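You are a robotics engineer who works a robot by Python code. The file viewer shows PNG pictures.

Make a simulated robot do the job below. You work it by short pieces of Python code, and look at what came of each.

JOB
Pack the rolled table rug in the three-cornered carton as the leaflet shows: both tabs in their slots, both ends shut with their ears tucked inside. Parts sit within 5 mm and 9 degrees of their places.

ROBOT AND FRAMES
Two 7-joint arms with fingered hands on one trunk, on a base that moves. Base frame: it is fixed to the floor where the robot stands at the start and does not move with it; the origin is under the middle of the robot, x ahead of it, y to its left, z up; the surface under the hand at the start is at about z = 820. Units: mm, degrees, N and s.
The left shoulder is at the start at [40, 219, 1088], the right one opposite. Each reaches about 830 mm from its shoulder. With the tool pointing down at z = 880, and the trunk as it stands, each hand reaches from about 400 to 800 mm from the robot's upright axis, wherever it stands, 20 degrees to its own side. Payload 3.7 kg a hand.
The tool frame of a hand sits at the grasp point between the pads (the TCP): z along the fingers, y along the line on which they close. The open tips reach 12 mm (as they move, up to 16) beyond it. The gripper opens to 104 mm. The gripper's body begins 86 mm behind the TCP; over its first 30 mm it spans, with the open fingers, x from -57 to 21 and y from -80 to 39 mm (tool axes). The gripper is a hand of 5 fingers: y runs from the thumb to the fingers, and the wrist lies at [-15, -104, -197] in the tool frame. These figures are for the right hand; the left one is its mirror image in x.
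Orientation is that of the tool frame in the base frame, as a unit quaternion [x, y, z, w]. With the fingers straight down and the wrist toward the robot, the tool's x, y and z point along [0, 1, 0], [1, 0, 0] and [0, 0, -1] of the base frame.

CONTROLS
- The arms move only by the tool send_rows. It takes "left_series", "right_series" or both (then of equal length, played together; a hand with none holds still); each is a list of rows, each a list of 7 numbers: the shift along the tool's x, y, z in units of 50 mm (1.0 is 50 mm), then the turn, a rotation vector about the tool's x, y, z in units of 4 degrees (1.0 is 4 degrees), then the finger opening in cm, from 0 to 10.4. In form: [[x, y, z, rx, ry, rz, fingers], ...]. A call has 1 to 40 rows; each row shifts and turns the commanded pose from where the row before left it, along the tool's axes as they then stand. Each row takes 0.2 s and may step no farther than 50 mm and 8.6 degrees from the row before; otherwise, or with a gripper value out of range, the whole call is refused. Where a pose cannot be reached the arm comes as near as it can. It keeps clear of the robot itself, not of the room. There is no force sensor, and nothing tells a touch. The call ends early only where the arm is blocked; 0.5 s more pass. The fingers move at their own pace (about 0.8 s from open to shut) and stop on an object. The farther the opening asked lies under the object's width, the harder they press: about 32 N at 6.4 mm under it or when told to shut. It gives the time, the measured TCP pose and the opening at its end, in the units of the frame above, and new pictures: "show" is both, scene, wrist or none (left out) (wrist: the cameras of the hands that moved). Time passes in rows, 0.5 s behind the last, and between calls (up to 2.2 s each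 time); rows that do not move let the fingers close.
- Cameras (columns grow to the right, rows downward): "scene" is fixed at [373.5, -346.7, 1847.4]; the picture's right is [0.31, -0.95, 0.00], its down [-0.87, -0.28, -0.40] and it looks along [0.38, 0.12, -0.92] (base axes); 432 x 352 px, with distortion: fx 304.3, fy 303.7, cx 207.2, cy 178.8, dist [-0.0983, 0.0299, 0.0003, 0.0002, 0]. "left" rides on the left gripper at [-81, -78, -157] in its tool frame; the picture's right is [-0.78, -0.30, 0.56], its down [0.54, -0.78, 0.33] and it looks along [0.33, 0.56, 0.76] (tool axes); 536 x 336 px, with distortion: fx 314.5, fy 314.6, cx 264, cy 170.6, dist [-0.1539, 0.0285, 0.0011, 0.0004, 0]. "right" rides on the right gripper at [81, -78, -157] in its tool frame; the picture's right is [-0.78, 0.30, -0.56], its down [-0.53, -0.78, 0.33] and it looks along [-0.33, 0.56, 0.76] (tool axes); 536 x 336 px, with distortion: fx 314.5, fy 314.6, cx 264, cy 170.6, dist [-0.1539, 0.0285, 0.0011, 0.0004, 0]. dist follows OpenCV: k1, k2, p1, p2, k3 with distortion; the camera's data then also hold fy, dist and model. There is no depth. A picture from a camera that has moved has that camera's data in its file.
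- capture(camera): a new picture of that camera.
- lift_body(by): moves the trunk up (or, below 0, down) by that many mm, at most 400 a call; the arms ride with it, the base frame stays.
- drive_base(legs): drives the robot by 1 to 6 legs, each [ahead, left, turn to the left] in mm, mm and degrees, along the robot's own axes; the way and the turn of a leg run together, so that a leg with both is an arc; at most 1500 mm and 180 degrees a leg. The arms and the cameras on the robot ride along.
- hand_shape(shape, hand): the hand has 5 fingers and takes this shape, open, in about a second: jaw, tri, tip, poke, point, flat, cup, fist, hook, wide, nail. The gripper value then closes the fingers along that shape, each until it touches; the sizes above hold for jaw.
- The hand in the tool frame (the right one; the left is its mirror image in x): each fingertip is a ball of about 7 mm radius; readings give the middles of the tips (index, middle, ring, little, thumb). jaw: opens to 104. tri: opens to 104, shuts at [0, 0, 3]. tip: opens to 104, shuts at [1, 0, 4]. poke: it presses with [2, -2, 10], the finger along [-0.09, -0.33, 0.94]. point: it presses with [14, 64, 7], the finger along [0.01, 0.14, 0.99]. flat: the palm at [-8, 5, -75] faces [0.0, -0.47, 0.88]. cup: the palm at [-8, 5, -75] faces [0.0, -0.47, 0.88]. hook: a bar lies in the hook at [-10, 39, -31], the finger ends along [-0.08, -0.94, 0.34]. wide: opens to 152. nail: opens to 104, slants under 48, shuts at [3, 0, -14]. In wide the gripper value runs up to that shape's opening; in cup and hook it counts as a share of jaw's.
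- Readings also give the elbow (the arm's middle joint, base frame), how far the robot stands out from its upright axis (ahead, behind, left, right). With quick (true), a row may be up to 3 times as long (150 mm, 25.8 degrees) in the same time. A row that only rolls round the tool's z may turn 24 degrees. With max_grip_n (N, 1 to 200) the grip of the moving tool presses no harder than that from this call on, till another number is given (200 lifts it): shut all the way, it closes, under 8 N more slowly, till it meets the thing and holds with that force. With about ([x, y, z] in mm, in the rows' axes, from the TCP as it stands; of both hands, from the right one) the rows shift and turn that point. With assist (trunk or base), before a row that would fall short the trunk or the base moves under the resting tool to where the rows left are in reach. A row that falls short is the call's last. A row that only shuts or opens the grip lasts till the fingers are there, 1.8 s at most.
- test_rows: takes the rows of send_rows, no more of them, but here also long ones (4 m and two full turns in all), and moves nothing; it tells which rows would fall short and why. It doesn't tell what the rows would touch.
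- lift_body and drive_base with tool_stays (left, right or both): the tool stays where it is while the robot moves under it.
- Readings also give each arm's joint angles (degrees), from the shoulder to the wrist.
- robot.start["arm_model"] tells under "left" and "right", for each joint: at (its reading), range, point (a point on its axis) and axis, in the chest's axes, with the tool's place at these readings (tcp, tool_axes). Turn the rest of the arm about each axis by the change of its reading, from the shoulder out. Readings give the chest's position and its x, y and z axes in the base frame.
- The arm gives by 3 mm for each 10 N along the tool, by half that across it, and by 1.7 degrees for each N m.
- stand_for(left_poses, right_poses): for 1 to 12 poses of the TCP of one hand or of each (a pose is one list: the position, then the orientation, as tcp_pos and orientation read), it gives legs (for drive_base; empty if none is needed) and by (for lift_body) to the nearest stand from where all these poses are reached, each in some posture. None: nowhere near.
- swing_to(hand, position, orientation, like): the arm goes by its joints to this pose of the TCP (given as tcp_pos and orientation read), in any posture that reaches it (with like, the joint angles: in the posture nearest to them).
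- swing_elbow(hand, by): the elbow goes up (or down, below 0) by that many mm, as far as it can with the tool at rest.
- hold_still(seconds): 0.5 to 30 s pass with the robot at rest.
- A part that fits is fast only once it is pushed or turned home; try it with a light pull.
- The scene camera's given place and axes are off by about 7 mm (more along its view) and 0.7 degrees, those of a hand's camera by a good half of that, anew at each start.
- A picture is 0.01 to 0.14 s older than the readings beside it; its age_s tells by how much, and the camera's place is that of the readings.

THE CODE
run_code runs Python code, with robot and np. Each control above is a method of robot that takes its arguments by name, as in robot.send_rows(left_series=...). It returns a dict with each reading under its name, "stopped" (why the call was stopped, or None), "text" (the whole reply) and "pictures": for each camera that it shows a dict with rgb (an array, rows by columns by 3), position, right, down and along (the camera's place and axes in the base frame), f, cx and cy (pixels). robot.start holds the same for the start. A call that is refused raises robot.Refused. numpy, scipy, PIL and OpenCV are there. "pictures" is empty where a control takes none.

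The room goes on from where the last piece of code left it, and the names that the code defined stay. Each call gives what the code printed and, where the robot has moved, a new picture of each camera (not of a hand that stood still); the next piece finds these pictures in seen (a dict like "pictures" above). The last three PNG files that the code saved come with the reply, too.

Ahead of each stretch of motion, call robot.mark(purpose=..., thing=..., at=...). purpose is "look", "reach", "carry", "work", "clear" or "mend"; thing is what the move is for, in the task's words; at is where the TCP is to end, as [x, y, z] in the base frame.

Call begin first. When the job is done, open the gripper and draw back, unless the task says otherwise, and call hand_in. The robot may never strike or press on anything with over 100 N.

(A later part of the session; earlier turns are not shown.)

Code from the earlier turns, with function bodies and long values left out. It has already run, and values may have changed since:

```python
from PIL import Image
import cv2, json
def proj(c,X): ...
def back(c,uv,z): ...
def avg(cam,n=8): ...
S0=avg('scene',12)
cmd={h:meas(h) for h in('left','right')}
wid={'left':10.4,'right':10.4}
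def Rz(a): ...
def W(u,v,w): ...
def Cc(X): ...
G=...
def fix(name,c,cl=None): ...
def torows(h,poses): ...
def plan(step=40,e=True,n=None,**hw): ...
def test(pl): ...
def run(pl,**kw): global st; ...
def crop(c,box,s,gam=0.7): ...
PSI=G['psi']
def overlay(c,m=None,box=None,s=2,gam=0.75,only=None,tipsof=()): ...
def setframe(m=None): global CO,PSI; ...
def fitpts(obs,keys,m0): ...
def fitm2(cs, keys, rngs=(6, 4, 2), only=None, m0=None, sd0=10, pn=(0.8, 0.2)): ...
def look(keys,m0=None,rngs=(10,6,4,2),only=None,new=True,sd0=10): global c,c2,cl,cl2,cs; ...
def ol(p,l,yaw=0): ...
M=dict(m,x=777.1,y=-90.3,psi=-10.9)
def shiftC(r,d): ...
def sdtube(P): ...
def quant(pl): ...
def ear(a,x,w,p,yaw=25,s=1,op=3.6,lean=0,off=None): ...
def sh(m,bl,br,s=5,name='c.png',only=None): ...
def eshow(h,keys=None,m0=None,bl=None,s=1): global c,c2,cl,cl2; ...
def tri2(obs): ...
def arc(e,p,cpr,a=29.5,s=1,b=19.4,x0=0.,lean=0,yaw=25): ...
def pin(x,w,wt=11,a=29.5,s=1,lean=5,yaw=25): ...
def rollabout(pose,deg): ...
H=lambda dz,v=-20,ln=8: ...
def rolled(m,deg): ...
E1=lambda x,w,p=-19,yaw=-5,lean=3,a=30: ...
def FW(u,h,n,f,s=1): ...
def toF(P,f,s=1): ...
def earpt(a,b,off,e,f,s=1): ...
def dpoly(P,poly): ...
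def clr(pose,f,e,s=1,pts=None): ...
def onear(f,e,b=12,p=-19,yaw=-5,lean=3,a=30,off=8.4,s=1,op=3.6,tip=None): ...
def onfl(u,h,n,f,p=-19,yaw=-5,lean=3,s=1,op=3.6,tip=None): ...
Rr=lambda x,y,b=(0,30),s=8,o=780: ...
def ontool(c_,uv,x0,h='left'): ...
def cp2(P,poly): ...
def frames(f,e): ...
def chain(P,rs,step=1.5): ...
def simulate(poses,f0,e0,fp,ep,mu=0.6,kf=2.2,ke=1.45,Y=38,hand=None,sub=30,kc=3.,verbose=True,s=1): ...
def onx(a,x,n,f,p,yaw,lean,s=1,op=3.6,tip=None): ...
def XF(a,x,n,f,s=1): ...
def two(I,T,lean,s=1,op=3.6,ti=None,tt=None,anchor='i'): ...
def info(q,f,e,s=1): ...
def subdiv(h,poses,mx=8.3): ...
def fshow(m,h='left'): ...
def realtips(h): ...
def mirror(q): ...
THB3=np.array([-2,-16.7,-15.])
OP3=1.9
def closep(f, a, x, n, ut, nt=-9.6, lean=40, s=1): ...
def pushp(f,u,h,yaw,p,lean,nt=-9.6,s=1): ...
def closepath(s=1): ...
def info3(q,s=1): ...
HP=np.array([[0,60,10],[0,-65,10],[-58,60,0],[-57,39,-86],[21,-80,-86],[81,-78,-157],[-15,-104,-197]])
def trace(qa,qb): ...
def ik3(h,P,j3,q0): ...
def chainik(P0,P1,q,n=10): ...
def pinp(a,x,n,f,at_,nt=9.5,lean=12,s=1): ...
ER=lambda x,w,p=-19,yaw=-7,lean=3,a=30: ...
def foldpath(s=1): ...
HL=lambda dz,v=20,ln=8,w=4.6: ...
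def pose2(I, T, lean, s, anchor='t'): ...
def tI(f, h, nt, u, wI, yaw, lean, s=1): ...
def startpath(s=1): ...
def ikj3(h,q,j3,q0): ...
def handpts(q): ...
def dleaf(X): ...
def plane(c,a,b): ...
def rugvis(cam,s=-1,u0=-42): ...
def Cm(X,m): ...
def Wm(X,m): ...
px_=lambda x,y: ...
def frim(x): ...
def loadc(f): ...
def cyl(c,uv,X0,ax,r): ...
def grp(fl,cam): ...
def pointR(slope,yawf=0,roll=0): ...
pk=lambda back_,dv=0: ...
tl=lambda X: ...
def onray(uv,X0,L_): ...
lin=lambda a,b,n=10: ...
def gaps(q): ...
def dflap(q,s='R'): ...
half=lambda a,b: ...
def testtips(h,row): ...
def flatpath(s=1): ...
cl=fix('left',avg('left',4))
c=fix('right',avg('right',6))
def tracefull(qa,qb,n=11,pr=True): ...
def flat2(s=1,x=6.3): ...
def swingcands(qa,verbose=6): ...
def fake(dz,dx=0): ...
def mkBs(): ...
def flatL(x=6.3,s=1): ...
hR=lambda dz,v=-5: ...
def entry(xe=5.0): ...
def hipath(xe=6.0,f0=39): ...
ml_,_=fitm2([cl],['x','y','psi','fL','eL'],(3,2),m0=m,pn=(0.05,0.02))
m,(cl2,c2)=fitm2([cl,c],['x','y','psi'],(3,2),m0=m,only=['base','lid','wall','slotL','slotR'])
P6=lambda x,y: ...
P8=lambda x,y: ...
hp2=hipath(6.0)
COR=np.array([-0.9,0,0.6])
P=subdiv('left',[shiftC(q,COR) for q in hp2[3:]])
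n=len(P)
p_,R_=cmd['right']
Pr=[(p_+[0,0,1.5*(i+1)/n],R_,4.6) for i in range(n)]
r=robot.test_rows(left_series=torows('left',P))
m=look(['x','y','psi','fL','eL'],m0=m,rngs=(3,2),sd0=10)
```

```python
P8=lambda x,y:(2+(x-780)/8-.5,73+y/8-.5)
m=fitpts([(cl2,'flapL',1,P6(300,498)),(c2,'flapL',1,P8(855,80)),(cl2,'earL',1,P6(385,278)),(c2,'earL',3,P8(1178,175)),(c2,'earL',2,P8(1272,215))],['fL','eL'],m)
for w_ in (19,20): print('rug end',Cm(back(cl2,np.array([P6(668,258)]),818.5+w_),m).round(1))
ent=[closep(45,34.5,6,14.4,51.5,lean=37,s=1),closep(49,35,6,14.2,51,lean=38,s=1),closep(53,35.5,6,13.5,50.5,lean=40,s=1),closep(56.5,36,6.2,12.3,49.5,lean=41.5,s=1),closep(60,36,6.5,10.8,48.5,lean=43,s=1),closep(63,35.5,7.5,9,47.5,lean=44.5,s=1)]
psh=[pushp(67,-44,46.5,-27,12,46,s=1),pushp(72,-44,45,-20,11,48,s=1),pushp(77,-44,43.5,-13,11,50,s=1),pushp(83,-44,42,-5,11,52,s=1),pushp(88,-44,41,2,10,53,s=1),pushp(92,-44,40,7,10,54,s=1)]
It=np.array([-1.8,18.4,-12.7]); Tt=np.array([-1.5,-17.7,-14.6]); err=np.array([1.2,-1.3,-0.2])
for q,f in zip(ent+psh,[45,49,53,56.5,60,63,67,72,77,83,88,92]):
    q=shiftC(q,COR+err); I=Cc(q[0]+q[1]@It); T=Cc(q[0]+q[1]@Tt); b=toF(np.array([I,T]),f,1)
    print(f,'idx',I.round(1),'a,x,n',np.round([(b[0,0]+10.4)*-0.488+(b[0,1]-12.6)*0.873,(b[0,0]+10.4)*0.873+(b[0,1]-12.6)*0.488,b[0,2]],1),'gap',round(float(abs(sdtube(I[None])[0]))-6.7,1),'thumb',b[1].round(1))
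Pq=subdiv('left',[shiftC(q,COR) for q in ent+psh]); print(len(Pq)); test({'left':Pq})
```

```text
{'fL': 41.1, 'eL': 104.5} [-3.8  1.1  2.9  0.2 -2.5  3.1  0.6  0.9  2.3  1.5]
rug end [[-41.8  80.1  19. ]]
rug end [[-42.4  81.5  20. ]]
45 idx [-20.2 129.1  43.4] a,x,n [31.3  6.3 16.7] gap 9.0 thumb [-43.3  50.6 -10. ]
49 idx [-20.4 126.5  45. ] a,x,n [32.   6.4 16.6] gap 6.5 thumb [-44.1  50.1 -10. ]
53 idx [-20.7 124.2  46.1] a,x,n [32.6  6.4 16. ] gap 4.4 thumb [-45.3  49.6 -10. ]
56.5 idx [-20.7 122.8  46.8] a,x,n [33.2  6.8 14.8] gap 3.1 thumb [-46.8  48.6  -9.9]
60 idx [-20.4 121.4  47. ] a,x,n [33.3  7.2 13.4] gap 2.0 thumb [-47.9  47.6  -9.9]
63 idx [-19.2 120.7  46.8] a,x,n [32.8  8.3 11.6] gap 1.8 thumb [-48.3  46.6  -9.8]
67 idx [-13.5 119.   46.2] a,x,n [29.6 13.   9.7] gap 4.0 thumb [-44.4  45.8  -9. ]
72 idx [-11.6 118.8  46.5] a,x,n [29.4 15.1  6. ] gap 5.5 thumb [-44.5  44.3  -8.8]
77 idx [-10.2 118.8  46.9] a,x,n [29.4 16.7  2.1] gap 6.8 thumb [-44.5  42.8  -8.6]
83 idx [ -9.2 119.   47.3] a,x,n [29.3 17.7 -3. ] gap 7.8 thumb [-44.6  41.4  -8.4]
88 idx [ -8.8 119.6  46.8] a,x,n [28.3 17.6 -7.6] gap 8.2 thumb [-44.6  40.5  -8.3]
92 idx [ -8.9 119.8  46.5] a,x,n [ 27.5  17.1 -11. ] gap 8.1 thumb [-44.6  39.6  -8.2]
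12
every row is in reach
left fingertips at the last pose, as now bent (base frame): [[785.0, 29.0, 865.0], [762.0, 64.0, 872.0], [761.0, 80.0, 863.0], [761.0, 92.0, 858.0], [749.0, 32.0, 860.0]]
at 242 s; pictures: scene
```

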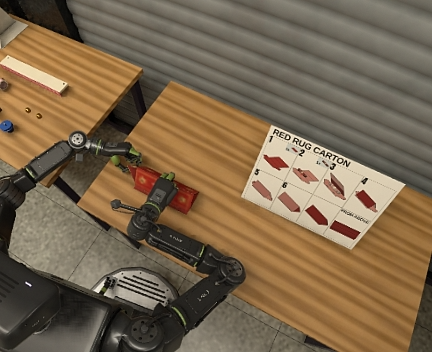

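```python
run({'left':Pq[:9]})
m=dict(M); m.update(fL=77,eL=92)
m=look(['x','y','psi','fL'],m0=m,rngs=(4,3,2),sd0=10); fshow(m,'left'); print(Cc(Wm((-42,113.5,0),m)).round(1))
```

```text
t 244.1 stopped None
left C [-26.9 116.1  34.2] err [ 2.3  0.7 -0. ] rot [-0.2 -0.2  0.3] w 18.1 q [ 62.  45. -76.  90. 116. -24.   5.]
[99, 74] med px 0.32 {'x': (776.7, 0.7), 'y': (-91.1, 0.7), 'psi': (-8.7, 0.2), 'fL': (79.1, 0.3)}
boxes (210, 150, 340, 290) (2, 72, 102, 177)
[-2.7, 15.9, -14.3] [-1.8, -16.3, -16.3] a,x,n [[32.0, 16.3, -2.6], [43.5, -12.2, -12.5]]
[-42.  114.3   0. ]
at 244 s; pictures: scene, left, a.png, b.png, c.png
```

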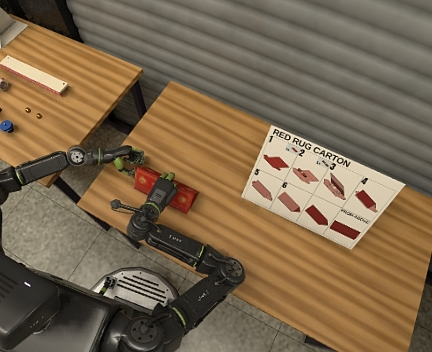

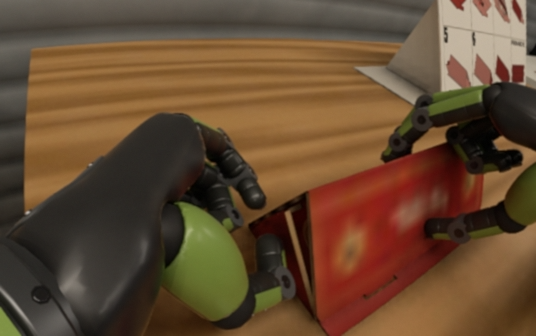

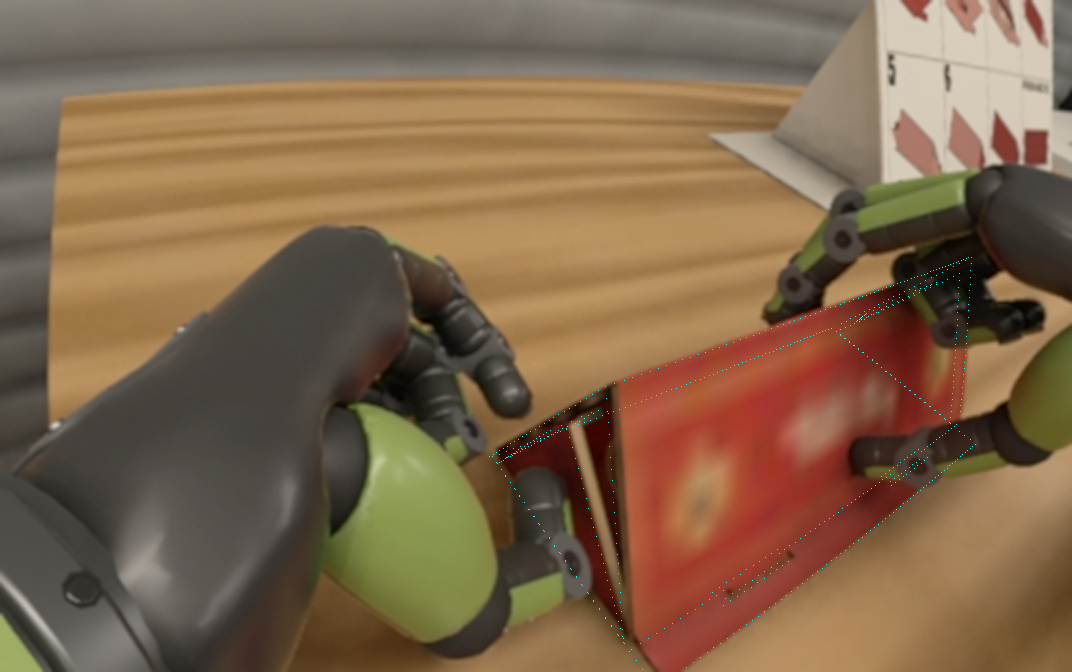

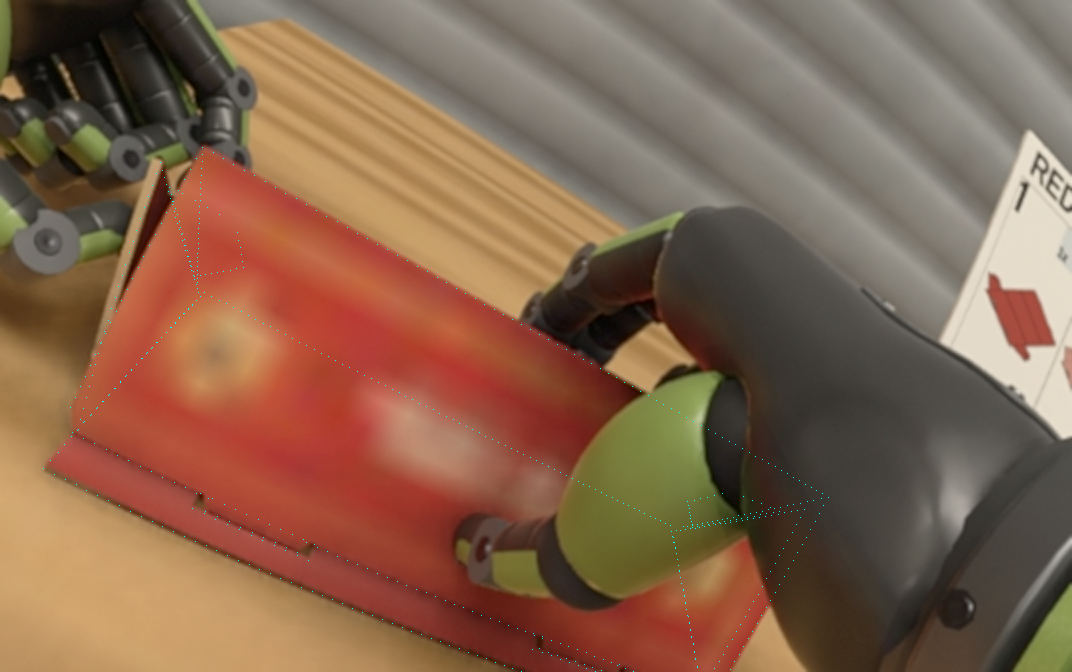

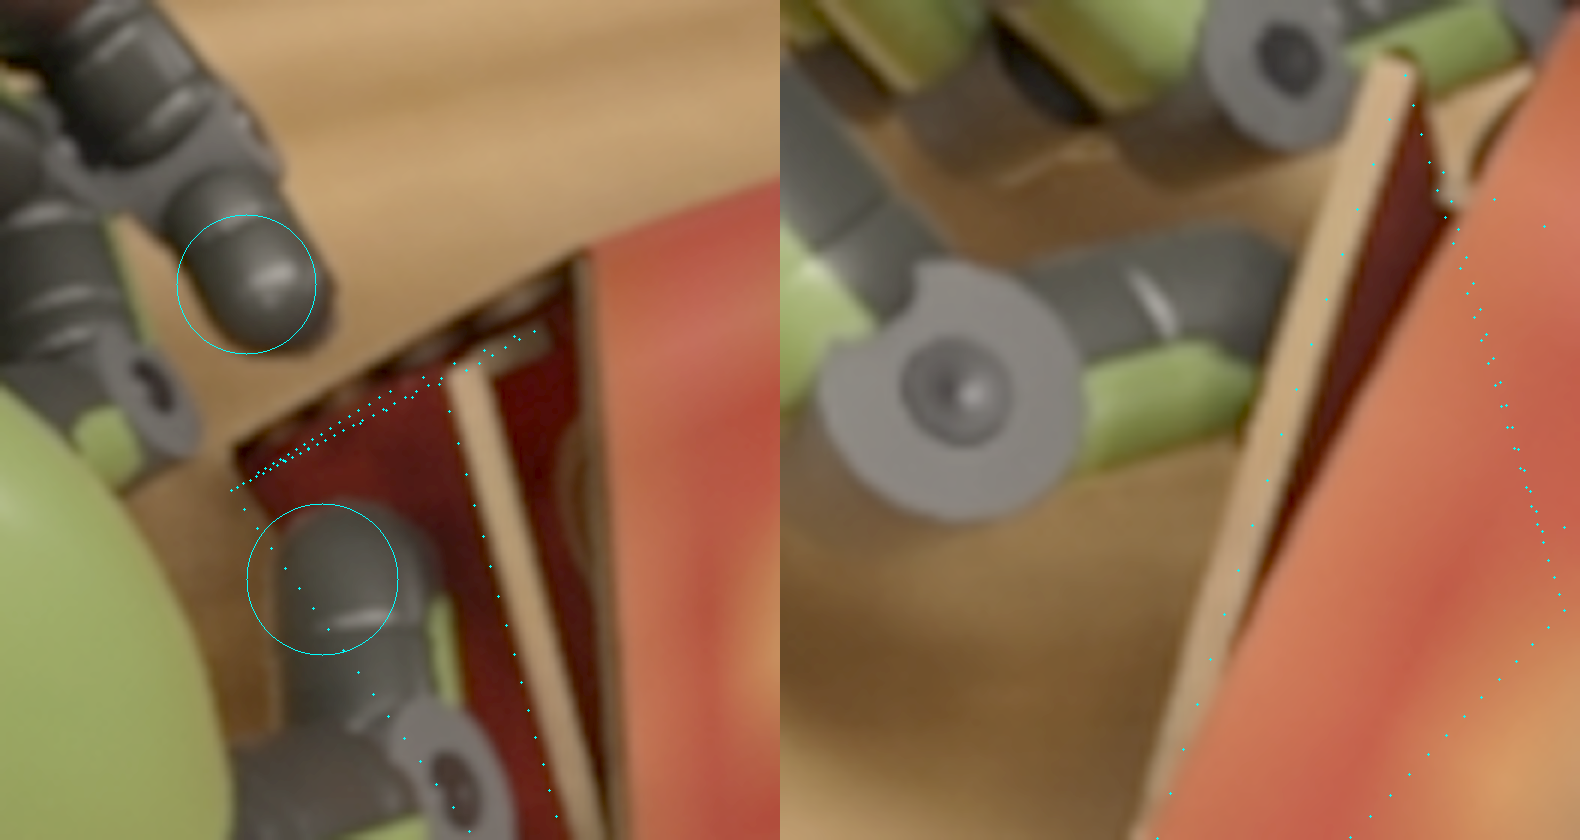

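```python
run({'left':Pq[9:]})
homeL=(cmd['left'][0].copy(),cmd['left'][1].copy(),OP3)
ca=fix('left',avg('left',3)); cb=fix('right',avg('right',3))
Image.fromarray(np.hstack([crop(ca,(230,170,340,300),7,0.45),crop(cb,(20,62,130,192),7,0.6)])).save('a.png')
```

```text
t 245.6 stopped None
left C [-24.3 109.8  35.2] err [ 1.2 -0.1  0.5] rot [-0.3 -0.1  0.1] w 18.5 q [ 100.   38. -135.  104.  134.   24.   23.]
at 246 s; pictures: scene, left, a.png
```

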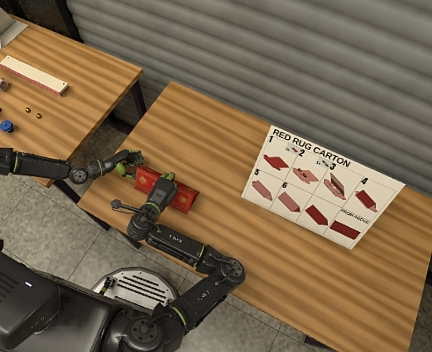

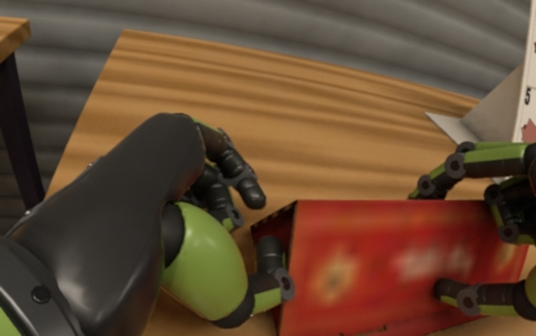

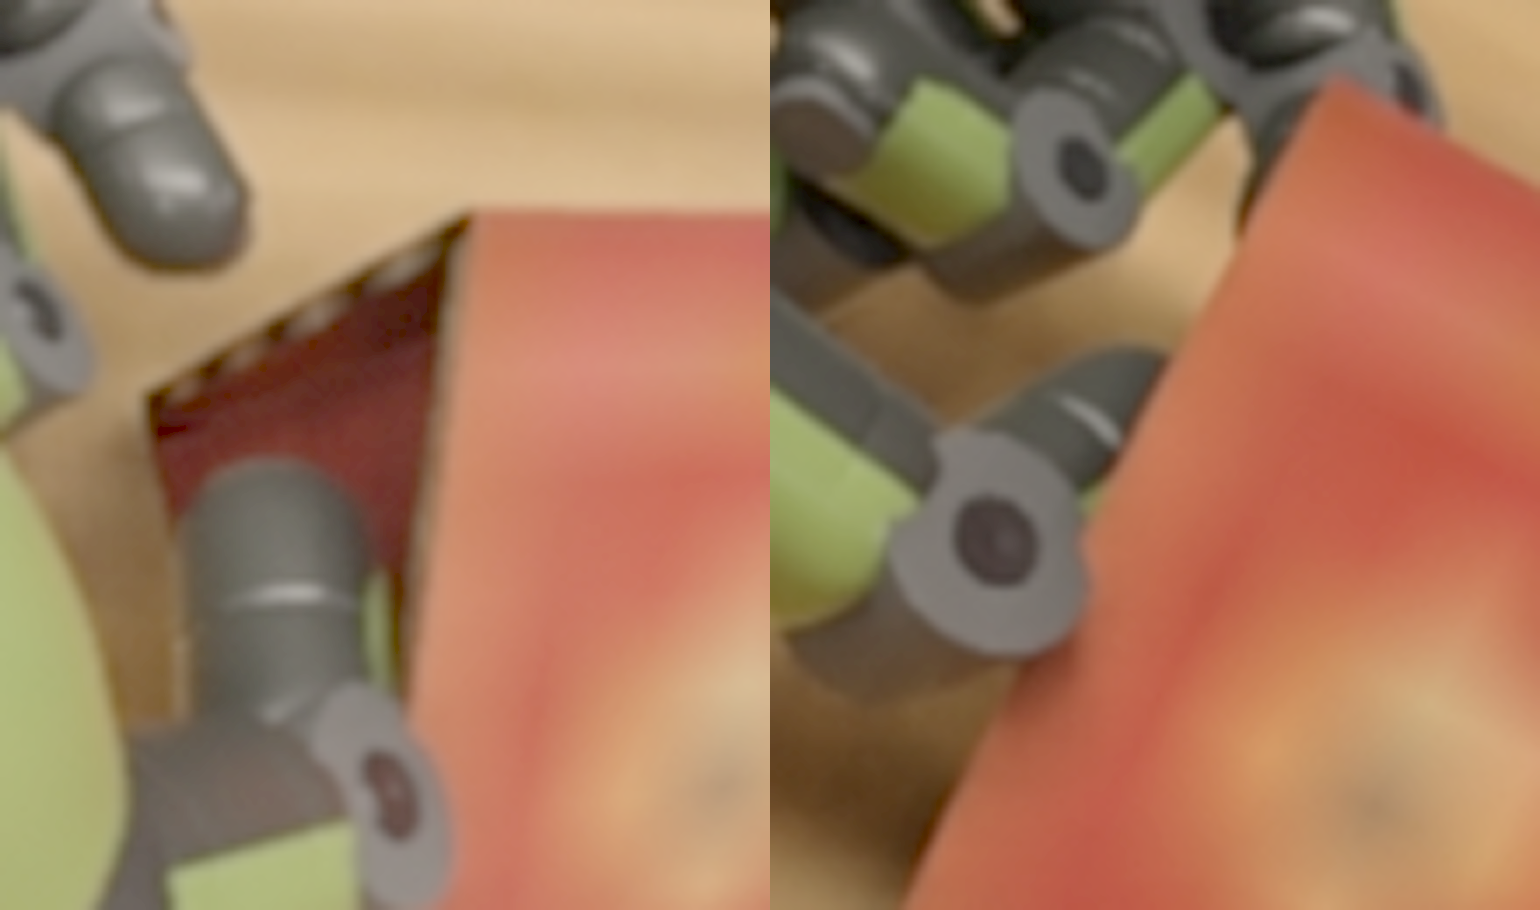

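```python
robot.mark(purpose='clear',thing='left end flap',at=[float(x) for x in shiftC(homeL,(0,10,0))[0]])
run({'left':[shiftC(homeL,(0,4,0)),shiftC(homeL,(0,10,0))]})
cl=fix('left',avg('left',6)); c=fix('right',avg('right',3))
m2,(cl2,c2)=fitm2([cl,c],['x','y','psi'],(3,2),m0=m,only=['base','lid','wall','slotL'])
m2['fL']=90
Image.fromarray(np.hstack([crop(cl2,(240,180,350,310),7,0.45),overlay(cl2,m2,(240,180,350,310),7,0.45,only=['flapL'])])).save('c.png')
Image.fromarray(crop(c2,(10,62,130,192),7,0.6)).save('b.png')
```

```text
t 246.5 stopped None
left C [-24.5 120.6  32.7] err [ 0.9  0.6 -2. ] rot [-0.3 -0.3  0.1] w 18.8 q [  98.   42. -131.  104.  134.   20.   20.]
[67, 68] med px 0.44 {'x': (777.9, 0.8), 'y': (-91.3, 0.8), 'psi': (-8.6, 0.2)}
at 246 s; pictures: scene, left, c.png, b.png
```

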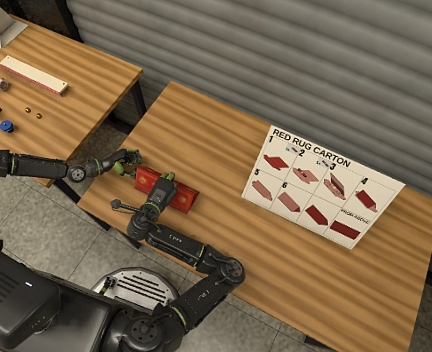

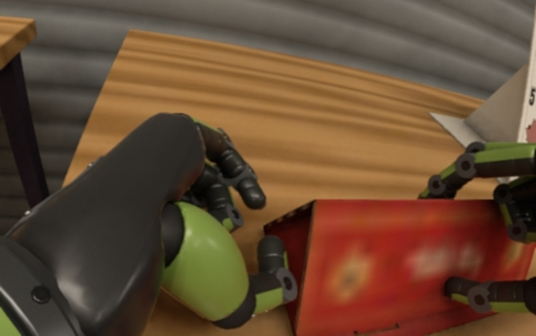

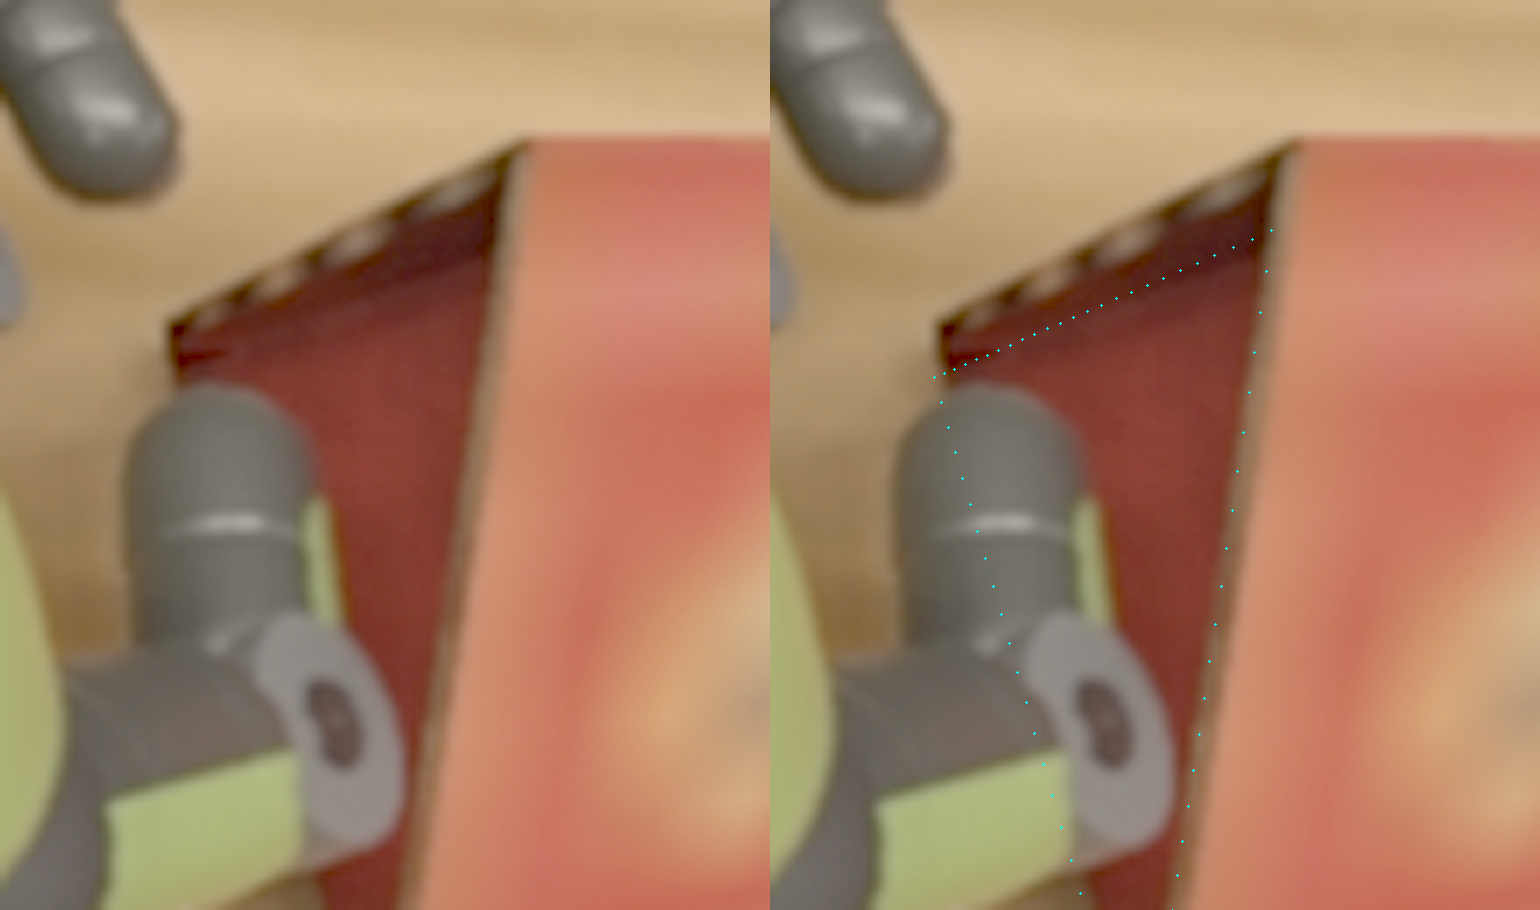

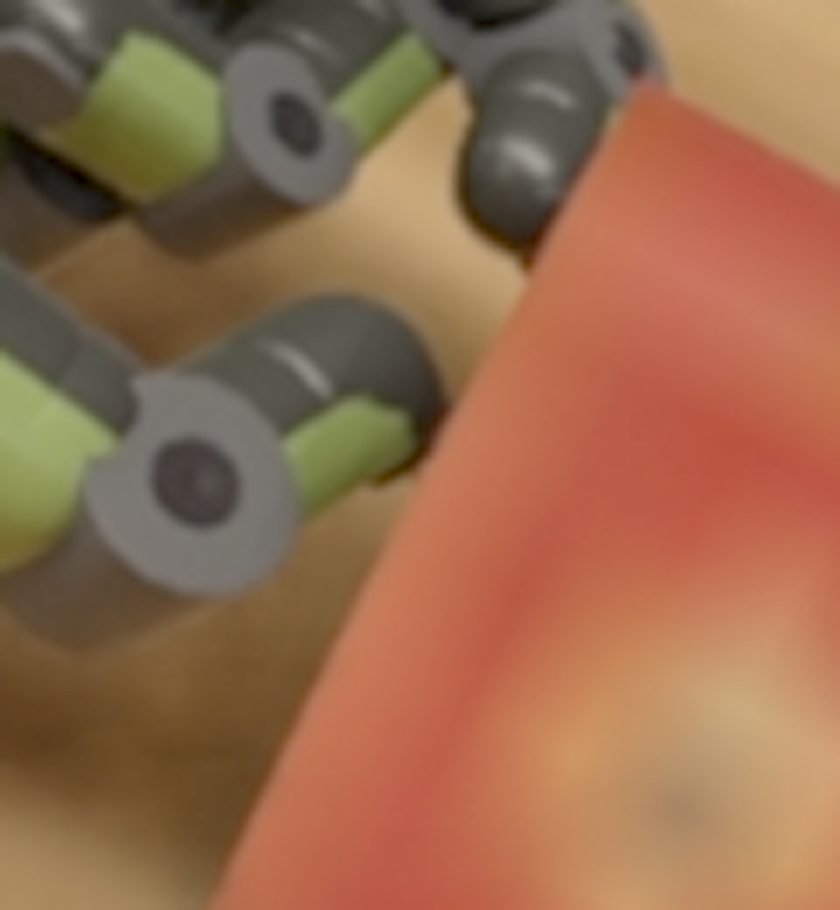

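```python
p_,R_=cmd['right']
eR=(W(-60,-180,135),ol(16,32,8),10.4)
r1=[(p_+Rz(PSI)@np.array([-0.4,1.2,5]),R_,4.6),(p_+Rz(PSI)@np.array([-0.8,2.3,11]),R_,4.6),(p_+Rz(PSI)@np.array([-0.8,2.3,22]),R_,5.2)]
sv=cmd['right'],wid['right']; cmd['right']=r1[-1][:2]; wid['right']=5.2
r2=subdiv('right',plan(step=34,right=[(p_+Rz(PSI)@np.array([-3,-22,62]),R_,7.5),eR])['right']); cmd['right'],wid['right']=sv
PR=r1+r2; n=len(PR)
eL=mirror((W(-58,-190,105),ol(12,44,6),10.4))
PLf=plan(n=n,left=[shiftC(homeL,(-2,38,14))[:2]+(3.0,),eL])['left']
pl=quant({'left':PLf,'right':PR})
for h in pl: print([(Cc(q[0]).round().astype(int).tolist(),q[2]) for q in pl[h]])
print('leaflet',min(dleaf(Cc(q[0]+HP@q[1].T)) for q in PR))
r=robot.test_rows(left_series=torows('left',pl['left']),right_series=torows('right',pl['right'])); print(r['text'][:300])
```

```text
[([-26, 125, 37], 1.9), ([-26, 133, 40], 2.37), ([-27, 143, 45], 2.75), ([-28, 150, 51], 3.34), ([-30, 158, 57], 4.31), ([-32, 164, 63], 5.29), ([-36, 171, 70], 6.26), ([-40, 177, 78], 7.23), ([-45, 182, 85], 8.21), ([-50, 186, 94], 9.18), ([-55, 189, 101], 9.96), ([-58, 190, 105], 10.4)]
[([-51, -5, 42], 4.6), ([-51, -4, 48], 4.6), ([-51, -4, 59], 5.2), ([-52, -10, 72], 5.84), ([-53, -22, 93], 6.98), ([-54, -40, 106], 7.81), ([-56, -61, 115], 8.31), ([-57, -84, 123], 8.8), ([-58, -111, 129], 9.29), ([-59, -140, 133], 9.78), ([-60, -165, 135], 10.4), ([-60, -180, 135], 10.4)]
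leaflet 87.71529710849805
every row is in reach
left fingertips at the last pose, as now bent (base frame): [[762.0, 109.0, 938.0], [748.0, 145.0, 949.0], [751.0, 162.0, 943.0], [754.0, 175.0, 940.0], [730.0, 117.0, 932.0]]
right fingertips at the last pose, as now bent (base frame): [[719.0, -252.0, 962.0], [721.0, -266.0,
at 246 s; pictures: scene
```

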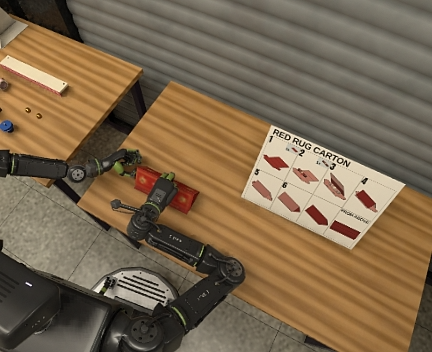

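```python
robot.mark(purpose='clear',thing='carton',at=[float(x) for x in eR[0]])
run(pl)
m=dict(M); m.update(fL=90,fR=90,eL=88,eR=88)
cl=fix('left',avg('left',8)); c=fix('right',avg('right',8)); cs=fix('scene',avg('scene',6))
m,(cl2,c2)=fitm2([cl,c],['x','y','psi','t1','t2'],(5,3,2),m0=m,only=['base','lid','wall','slotL','slotR'])
ims=[]
for cc,s_,n_ in ((cl2,1,'L'),(c2,-1,'R')):
    q=proj(cc,Wm((-45,s_*100,30),m))[0].astype(int); x0=int(np.clip(q[0]-70,0,396)); y0=int(np.clip(q[1]-70,0,196)); b_=(x0,y0,x0+140,y0+140); print(b_)
    ims.append(np.vstack([crop(cc,b_,5,0.5),overlay(cc,m,b_,5,0.5,only=['flap'+n_,'lid','wall'])]))
Image.fromarray(np.hstack(ims)).save('c.png')
Image.fromarray(np.vstack([crop(cl2,(0,0,536,336),2,0.75),crop(c2,(0,0,536,336),2,0.75)])).save('b.png')
Image.fromarray(crop(cs,(80,110,420,270),4,0.8)).save('a.png')
```

```text
t 250.0 stopped None
left C [-59.1 190.  104.2] err [-1.1 -0.  -0.8] rot [-0.3 -0.3  0.6] w 98.2 q [  99.   61. -112.  107.  119.  -12.   18.]
right C [ -58.9 -179.4  134.8] err [ 1.1  0.6 -0.2] rot [0.  0.2 0.2] w 103.0 q [ 42.  84. -41. 127.  68. -34.  58.]
[157, 156] med px 0.23 {'x': (774.1, 0.9), 'y': (-93.8, 0.7), 'psi': (-10.2, 0.1), 't1': (119.0, 0.1), 't2': (122.3, 0.3)}
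(276, 171, 416, 311)
(100, 184, 240, 324)
at 250 s; pictures: scene, right, left, c.png, b.png, a.png
```

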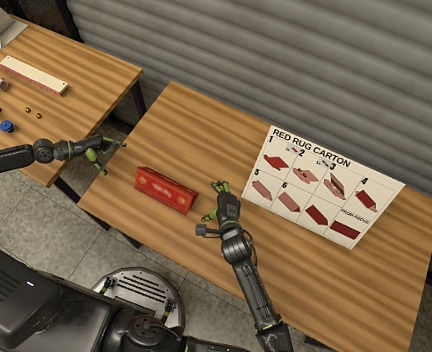

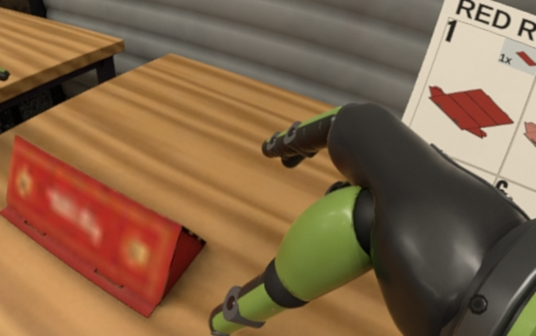

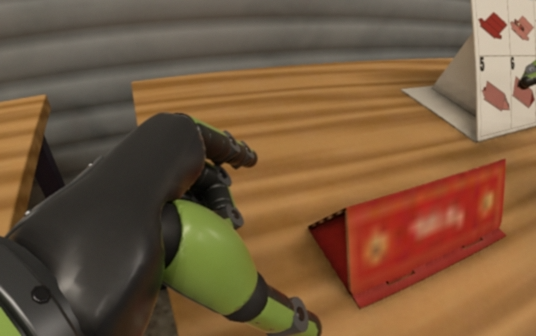

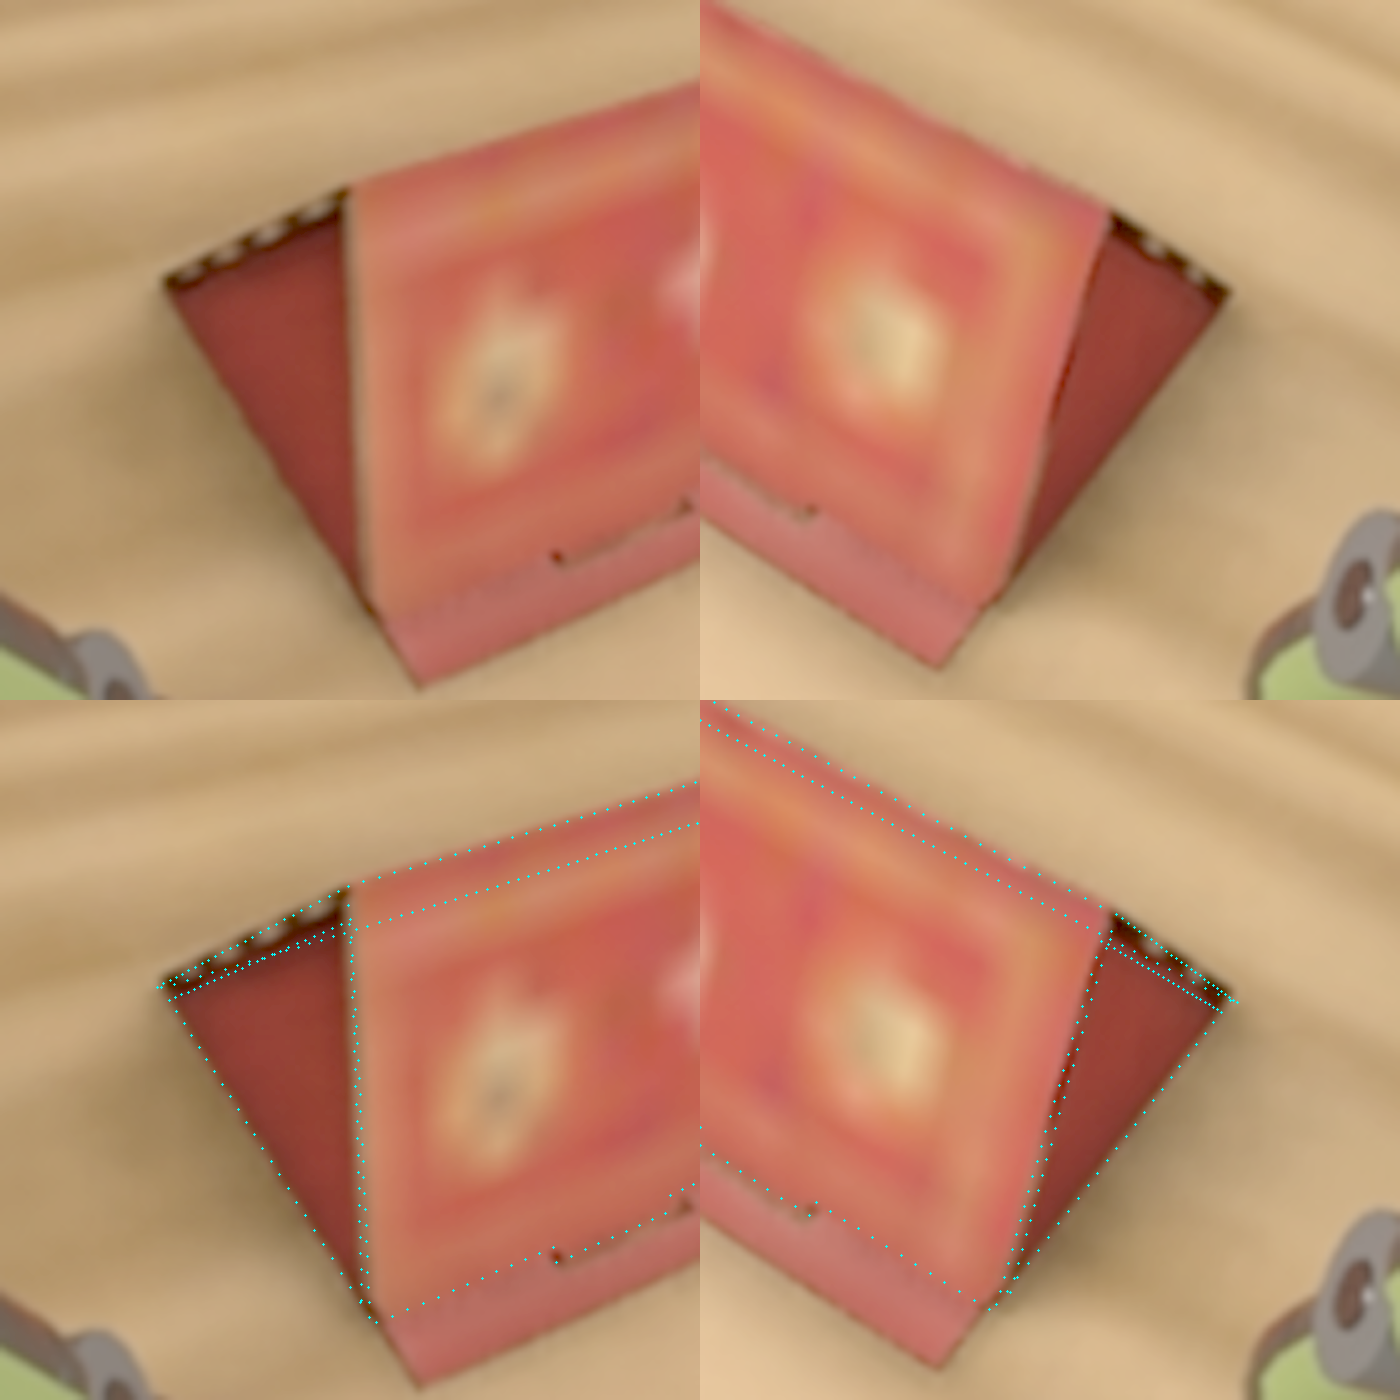

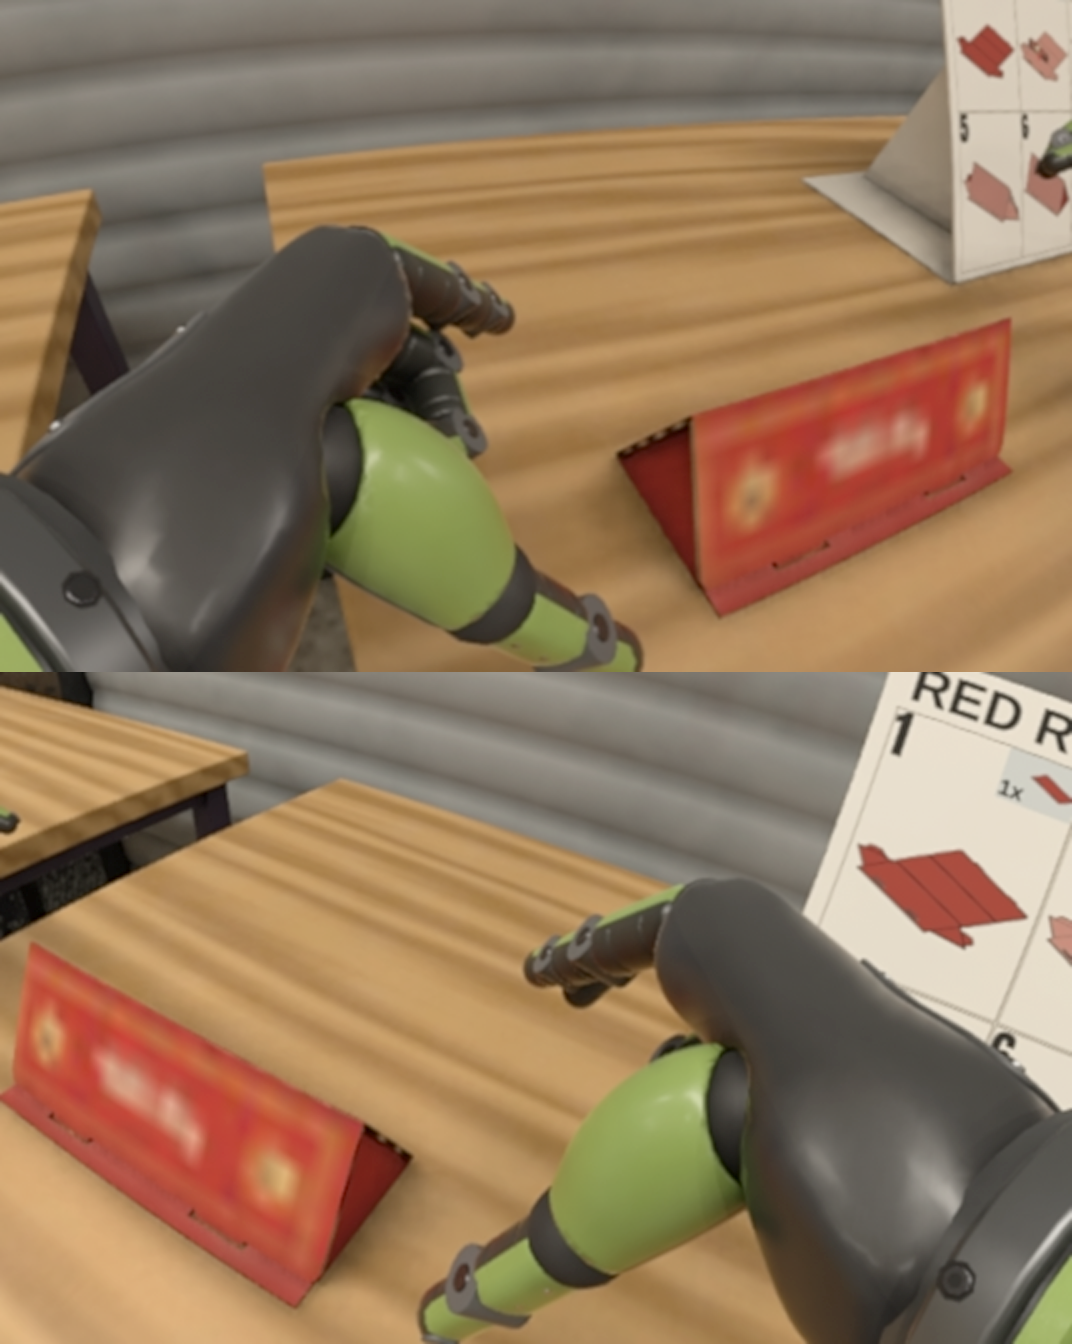

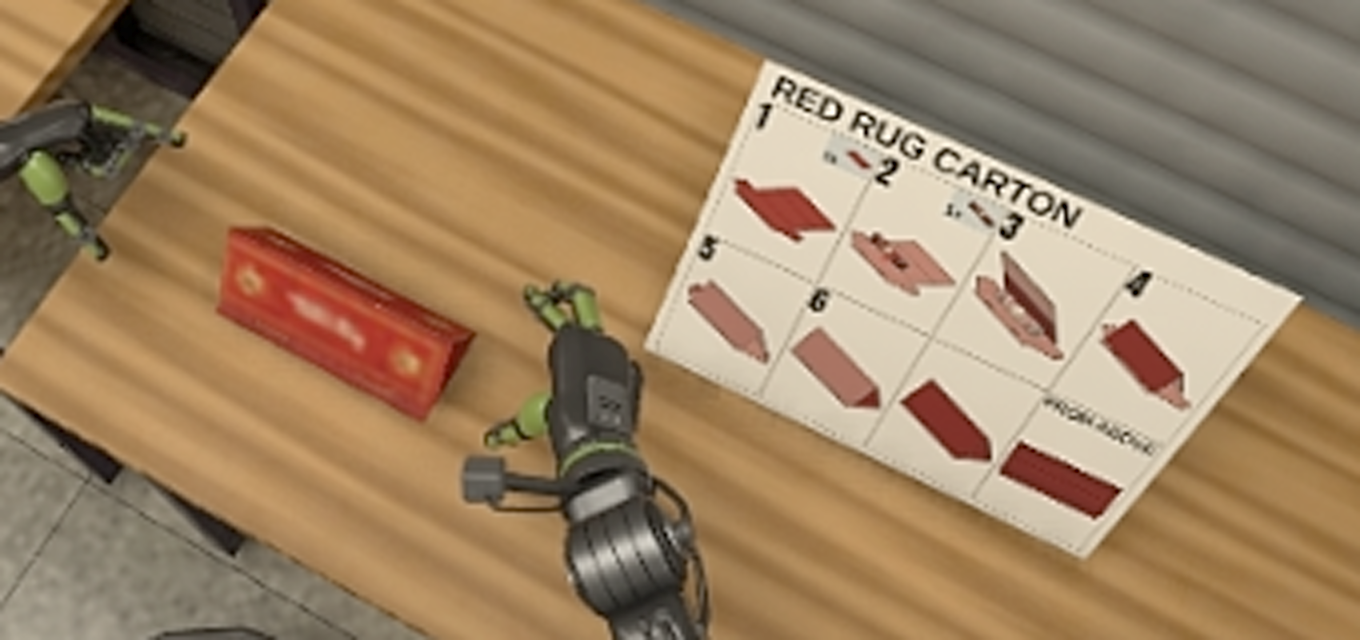

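```python
cl_b=fix('left',avg('left',8)); c_b=fix('right',avg('right',8))
print('picture change',[float(np.abs(a['rgb'].astype(float)-b['rgb'].astype(float))[y0:y1,x0:x1].max()) for a,b,(x0,y0,x1,y1) in ((cl,cl_b,(300,200,360,300)),(c,c_b,(150,215,215,300)))])
ims=[]
for cc,s_,n_ in ((cl2,1,'L'),(c2,-1,'R')):
    q=proj(cc,Wm((-30,s_*112,45),m))[0].astype(int); b_=(q[0]-28,q[1]-22,q[0]+28,q[1]+26); im=crop(cc,b_,14,0.42)
    for f_,col in ((81,(255,255,0)),(90,(0,255,255)),(99,(255,0,255))):
        X=np.array([FW(u,h,-1.2,f_,s_) for u,h in np.linspace((-3.5,0),(-41.7,65.8),14)]+[FW(u,h,-1.2,f_,s_) for u,h in np.linspace((-79.8,0),(-41.7,65.8),14)])
        for p in (proj(cc,Wm(X,m))+.5-b_[:2])*14: cv2.circle(im,(int(p[0]),int(p[1])),2,col,-1)
    ims.append(im)
Image.fromarray(np.hstack(ims)).save('c.png')
s0=fix('scene',S0); b_=(110,150,240,235)
m0=dict(m); m0.update(x=G['x'],y=G['y'],psi=G['psi'],t1=0,t2=0,fL=0,fR=0,eL=0,eR=0)
Image.fromarray(np.hstack([overlay(s0,m0,b_,6,0.8,only=['base']),overlay(cs,m,b_,6,0.8,only=['base'])])).save('b.png')
print('shift of base centre',(Wm((-47.7,0,0),m)-Wm((-47.7,0,0),m0)).round(1),'turn',round(m['psi']-m0['psi'],1))
```

```text
picture change [2.0, 2.0]
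shift of base centre [-41.5  24.3   0. ] turn 1.9
at 250 s; pictures: c.png, b.png
```

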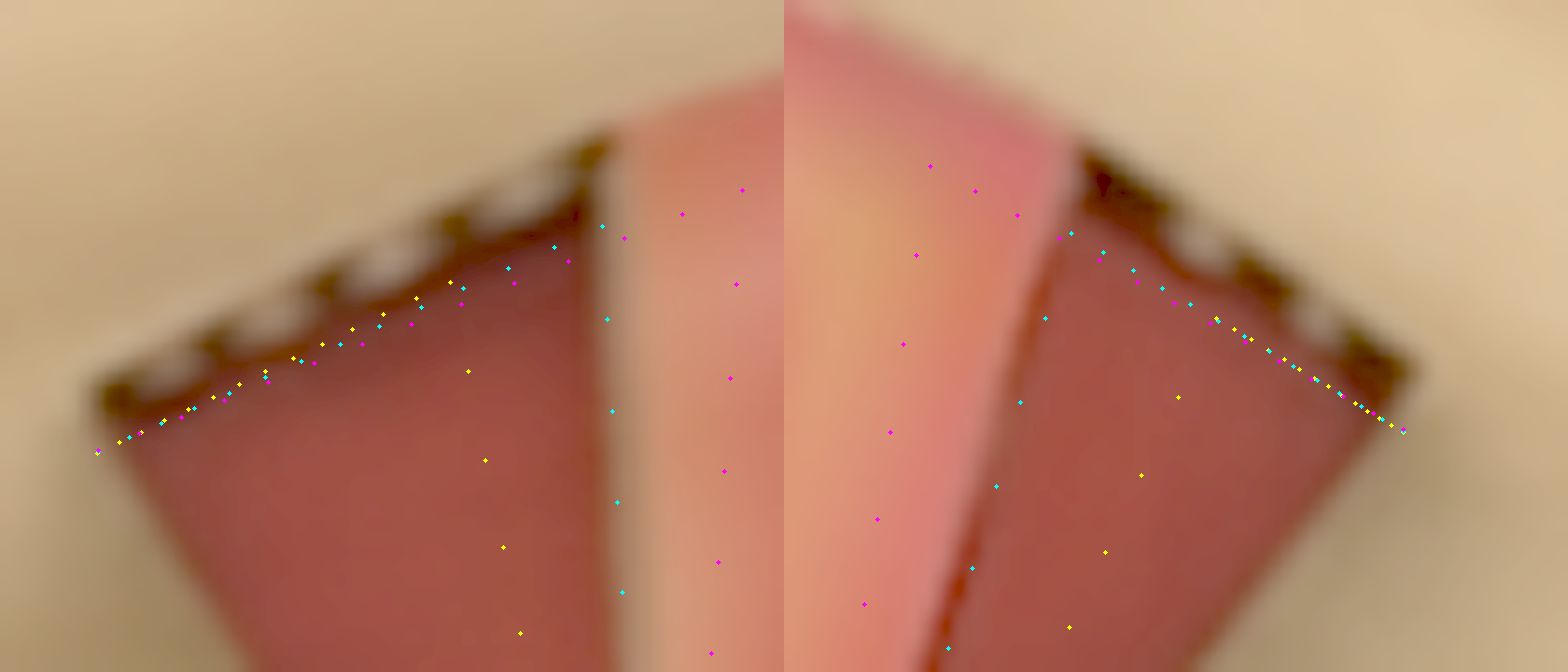

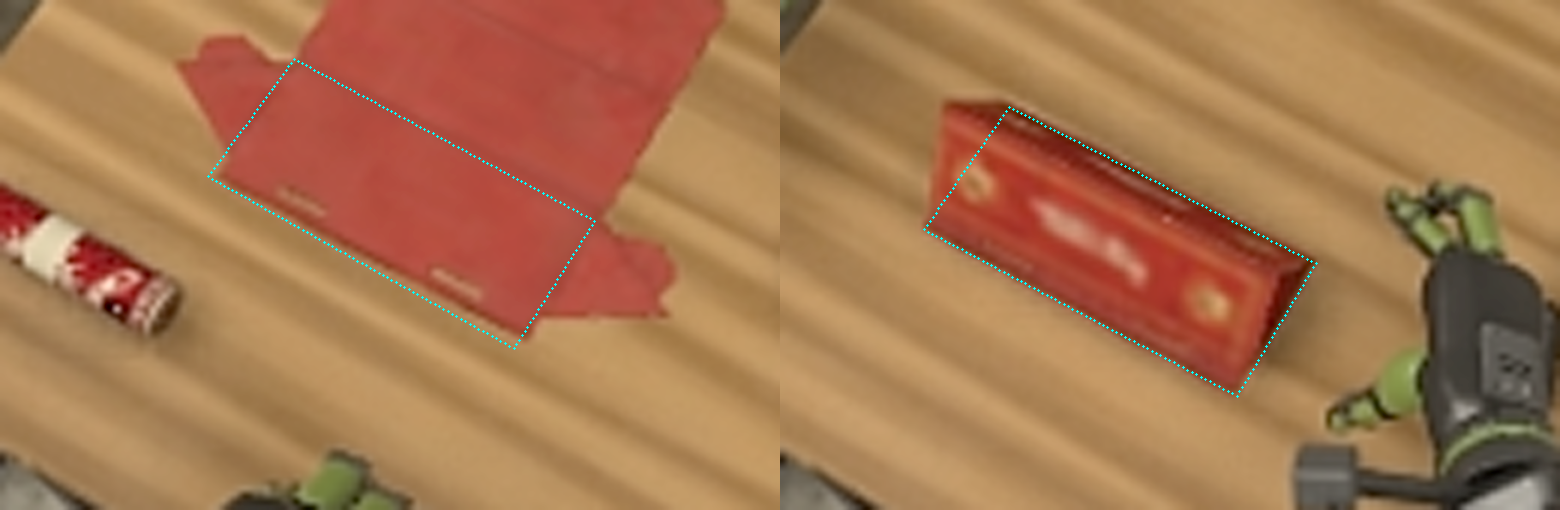

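Request:
hand_in()

```text
Handed in.
```

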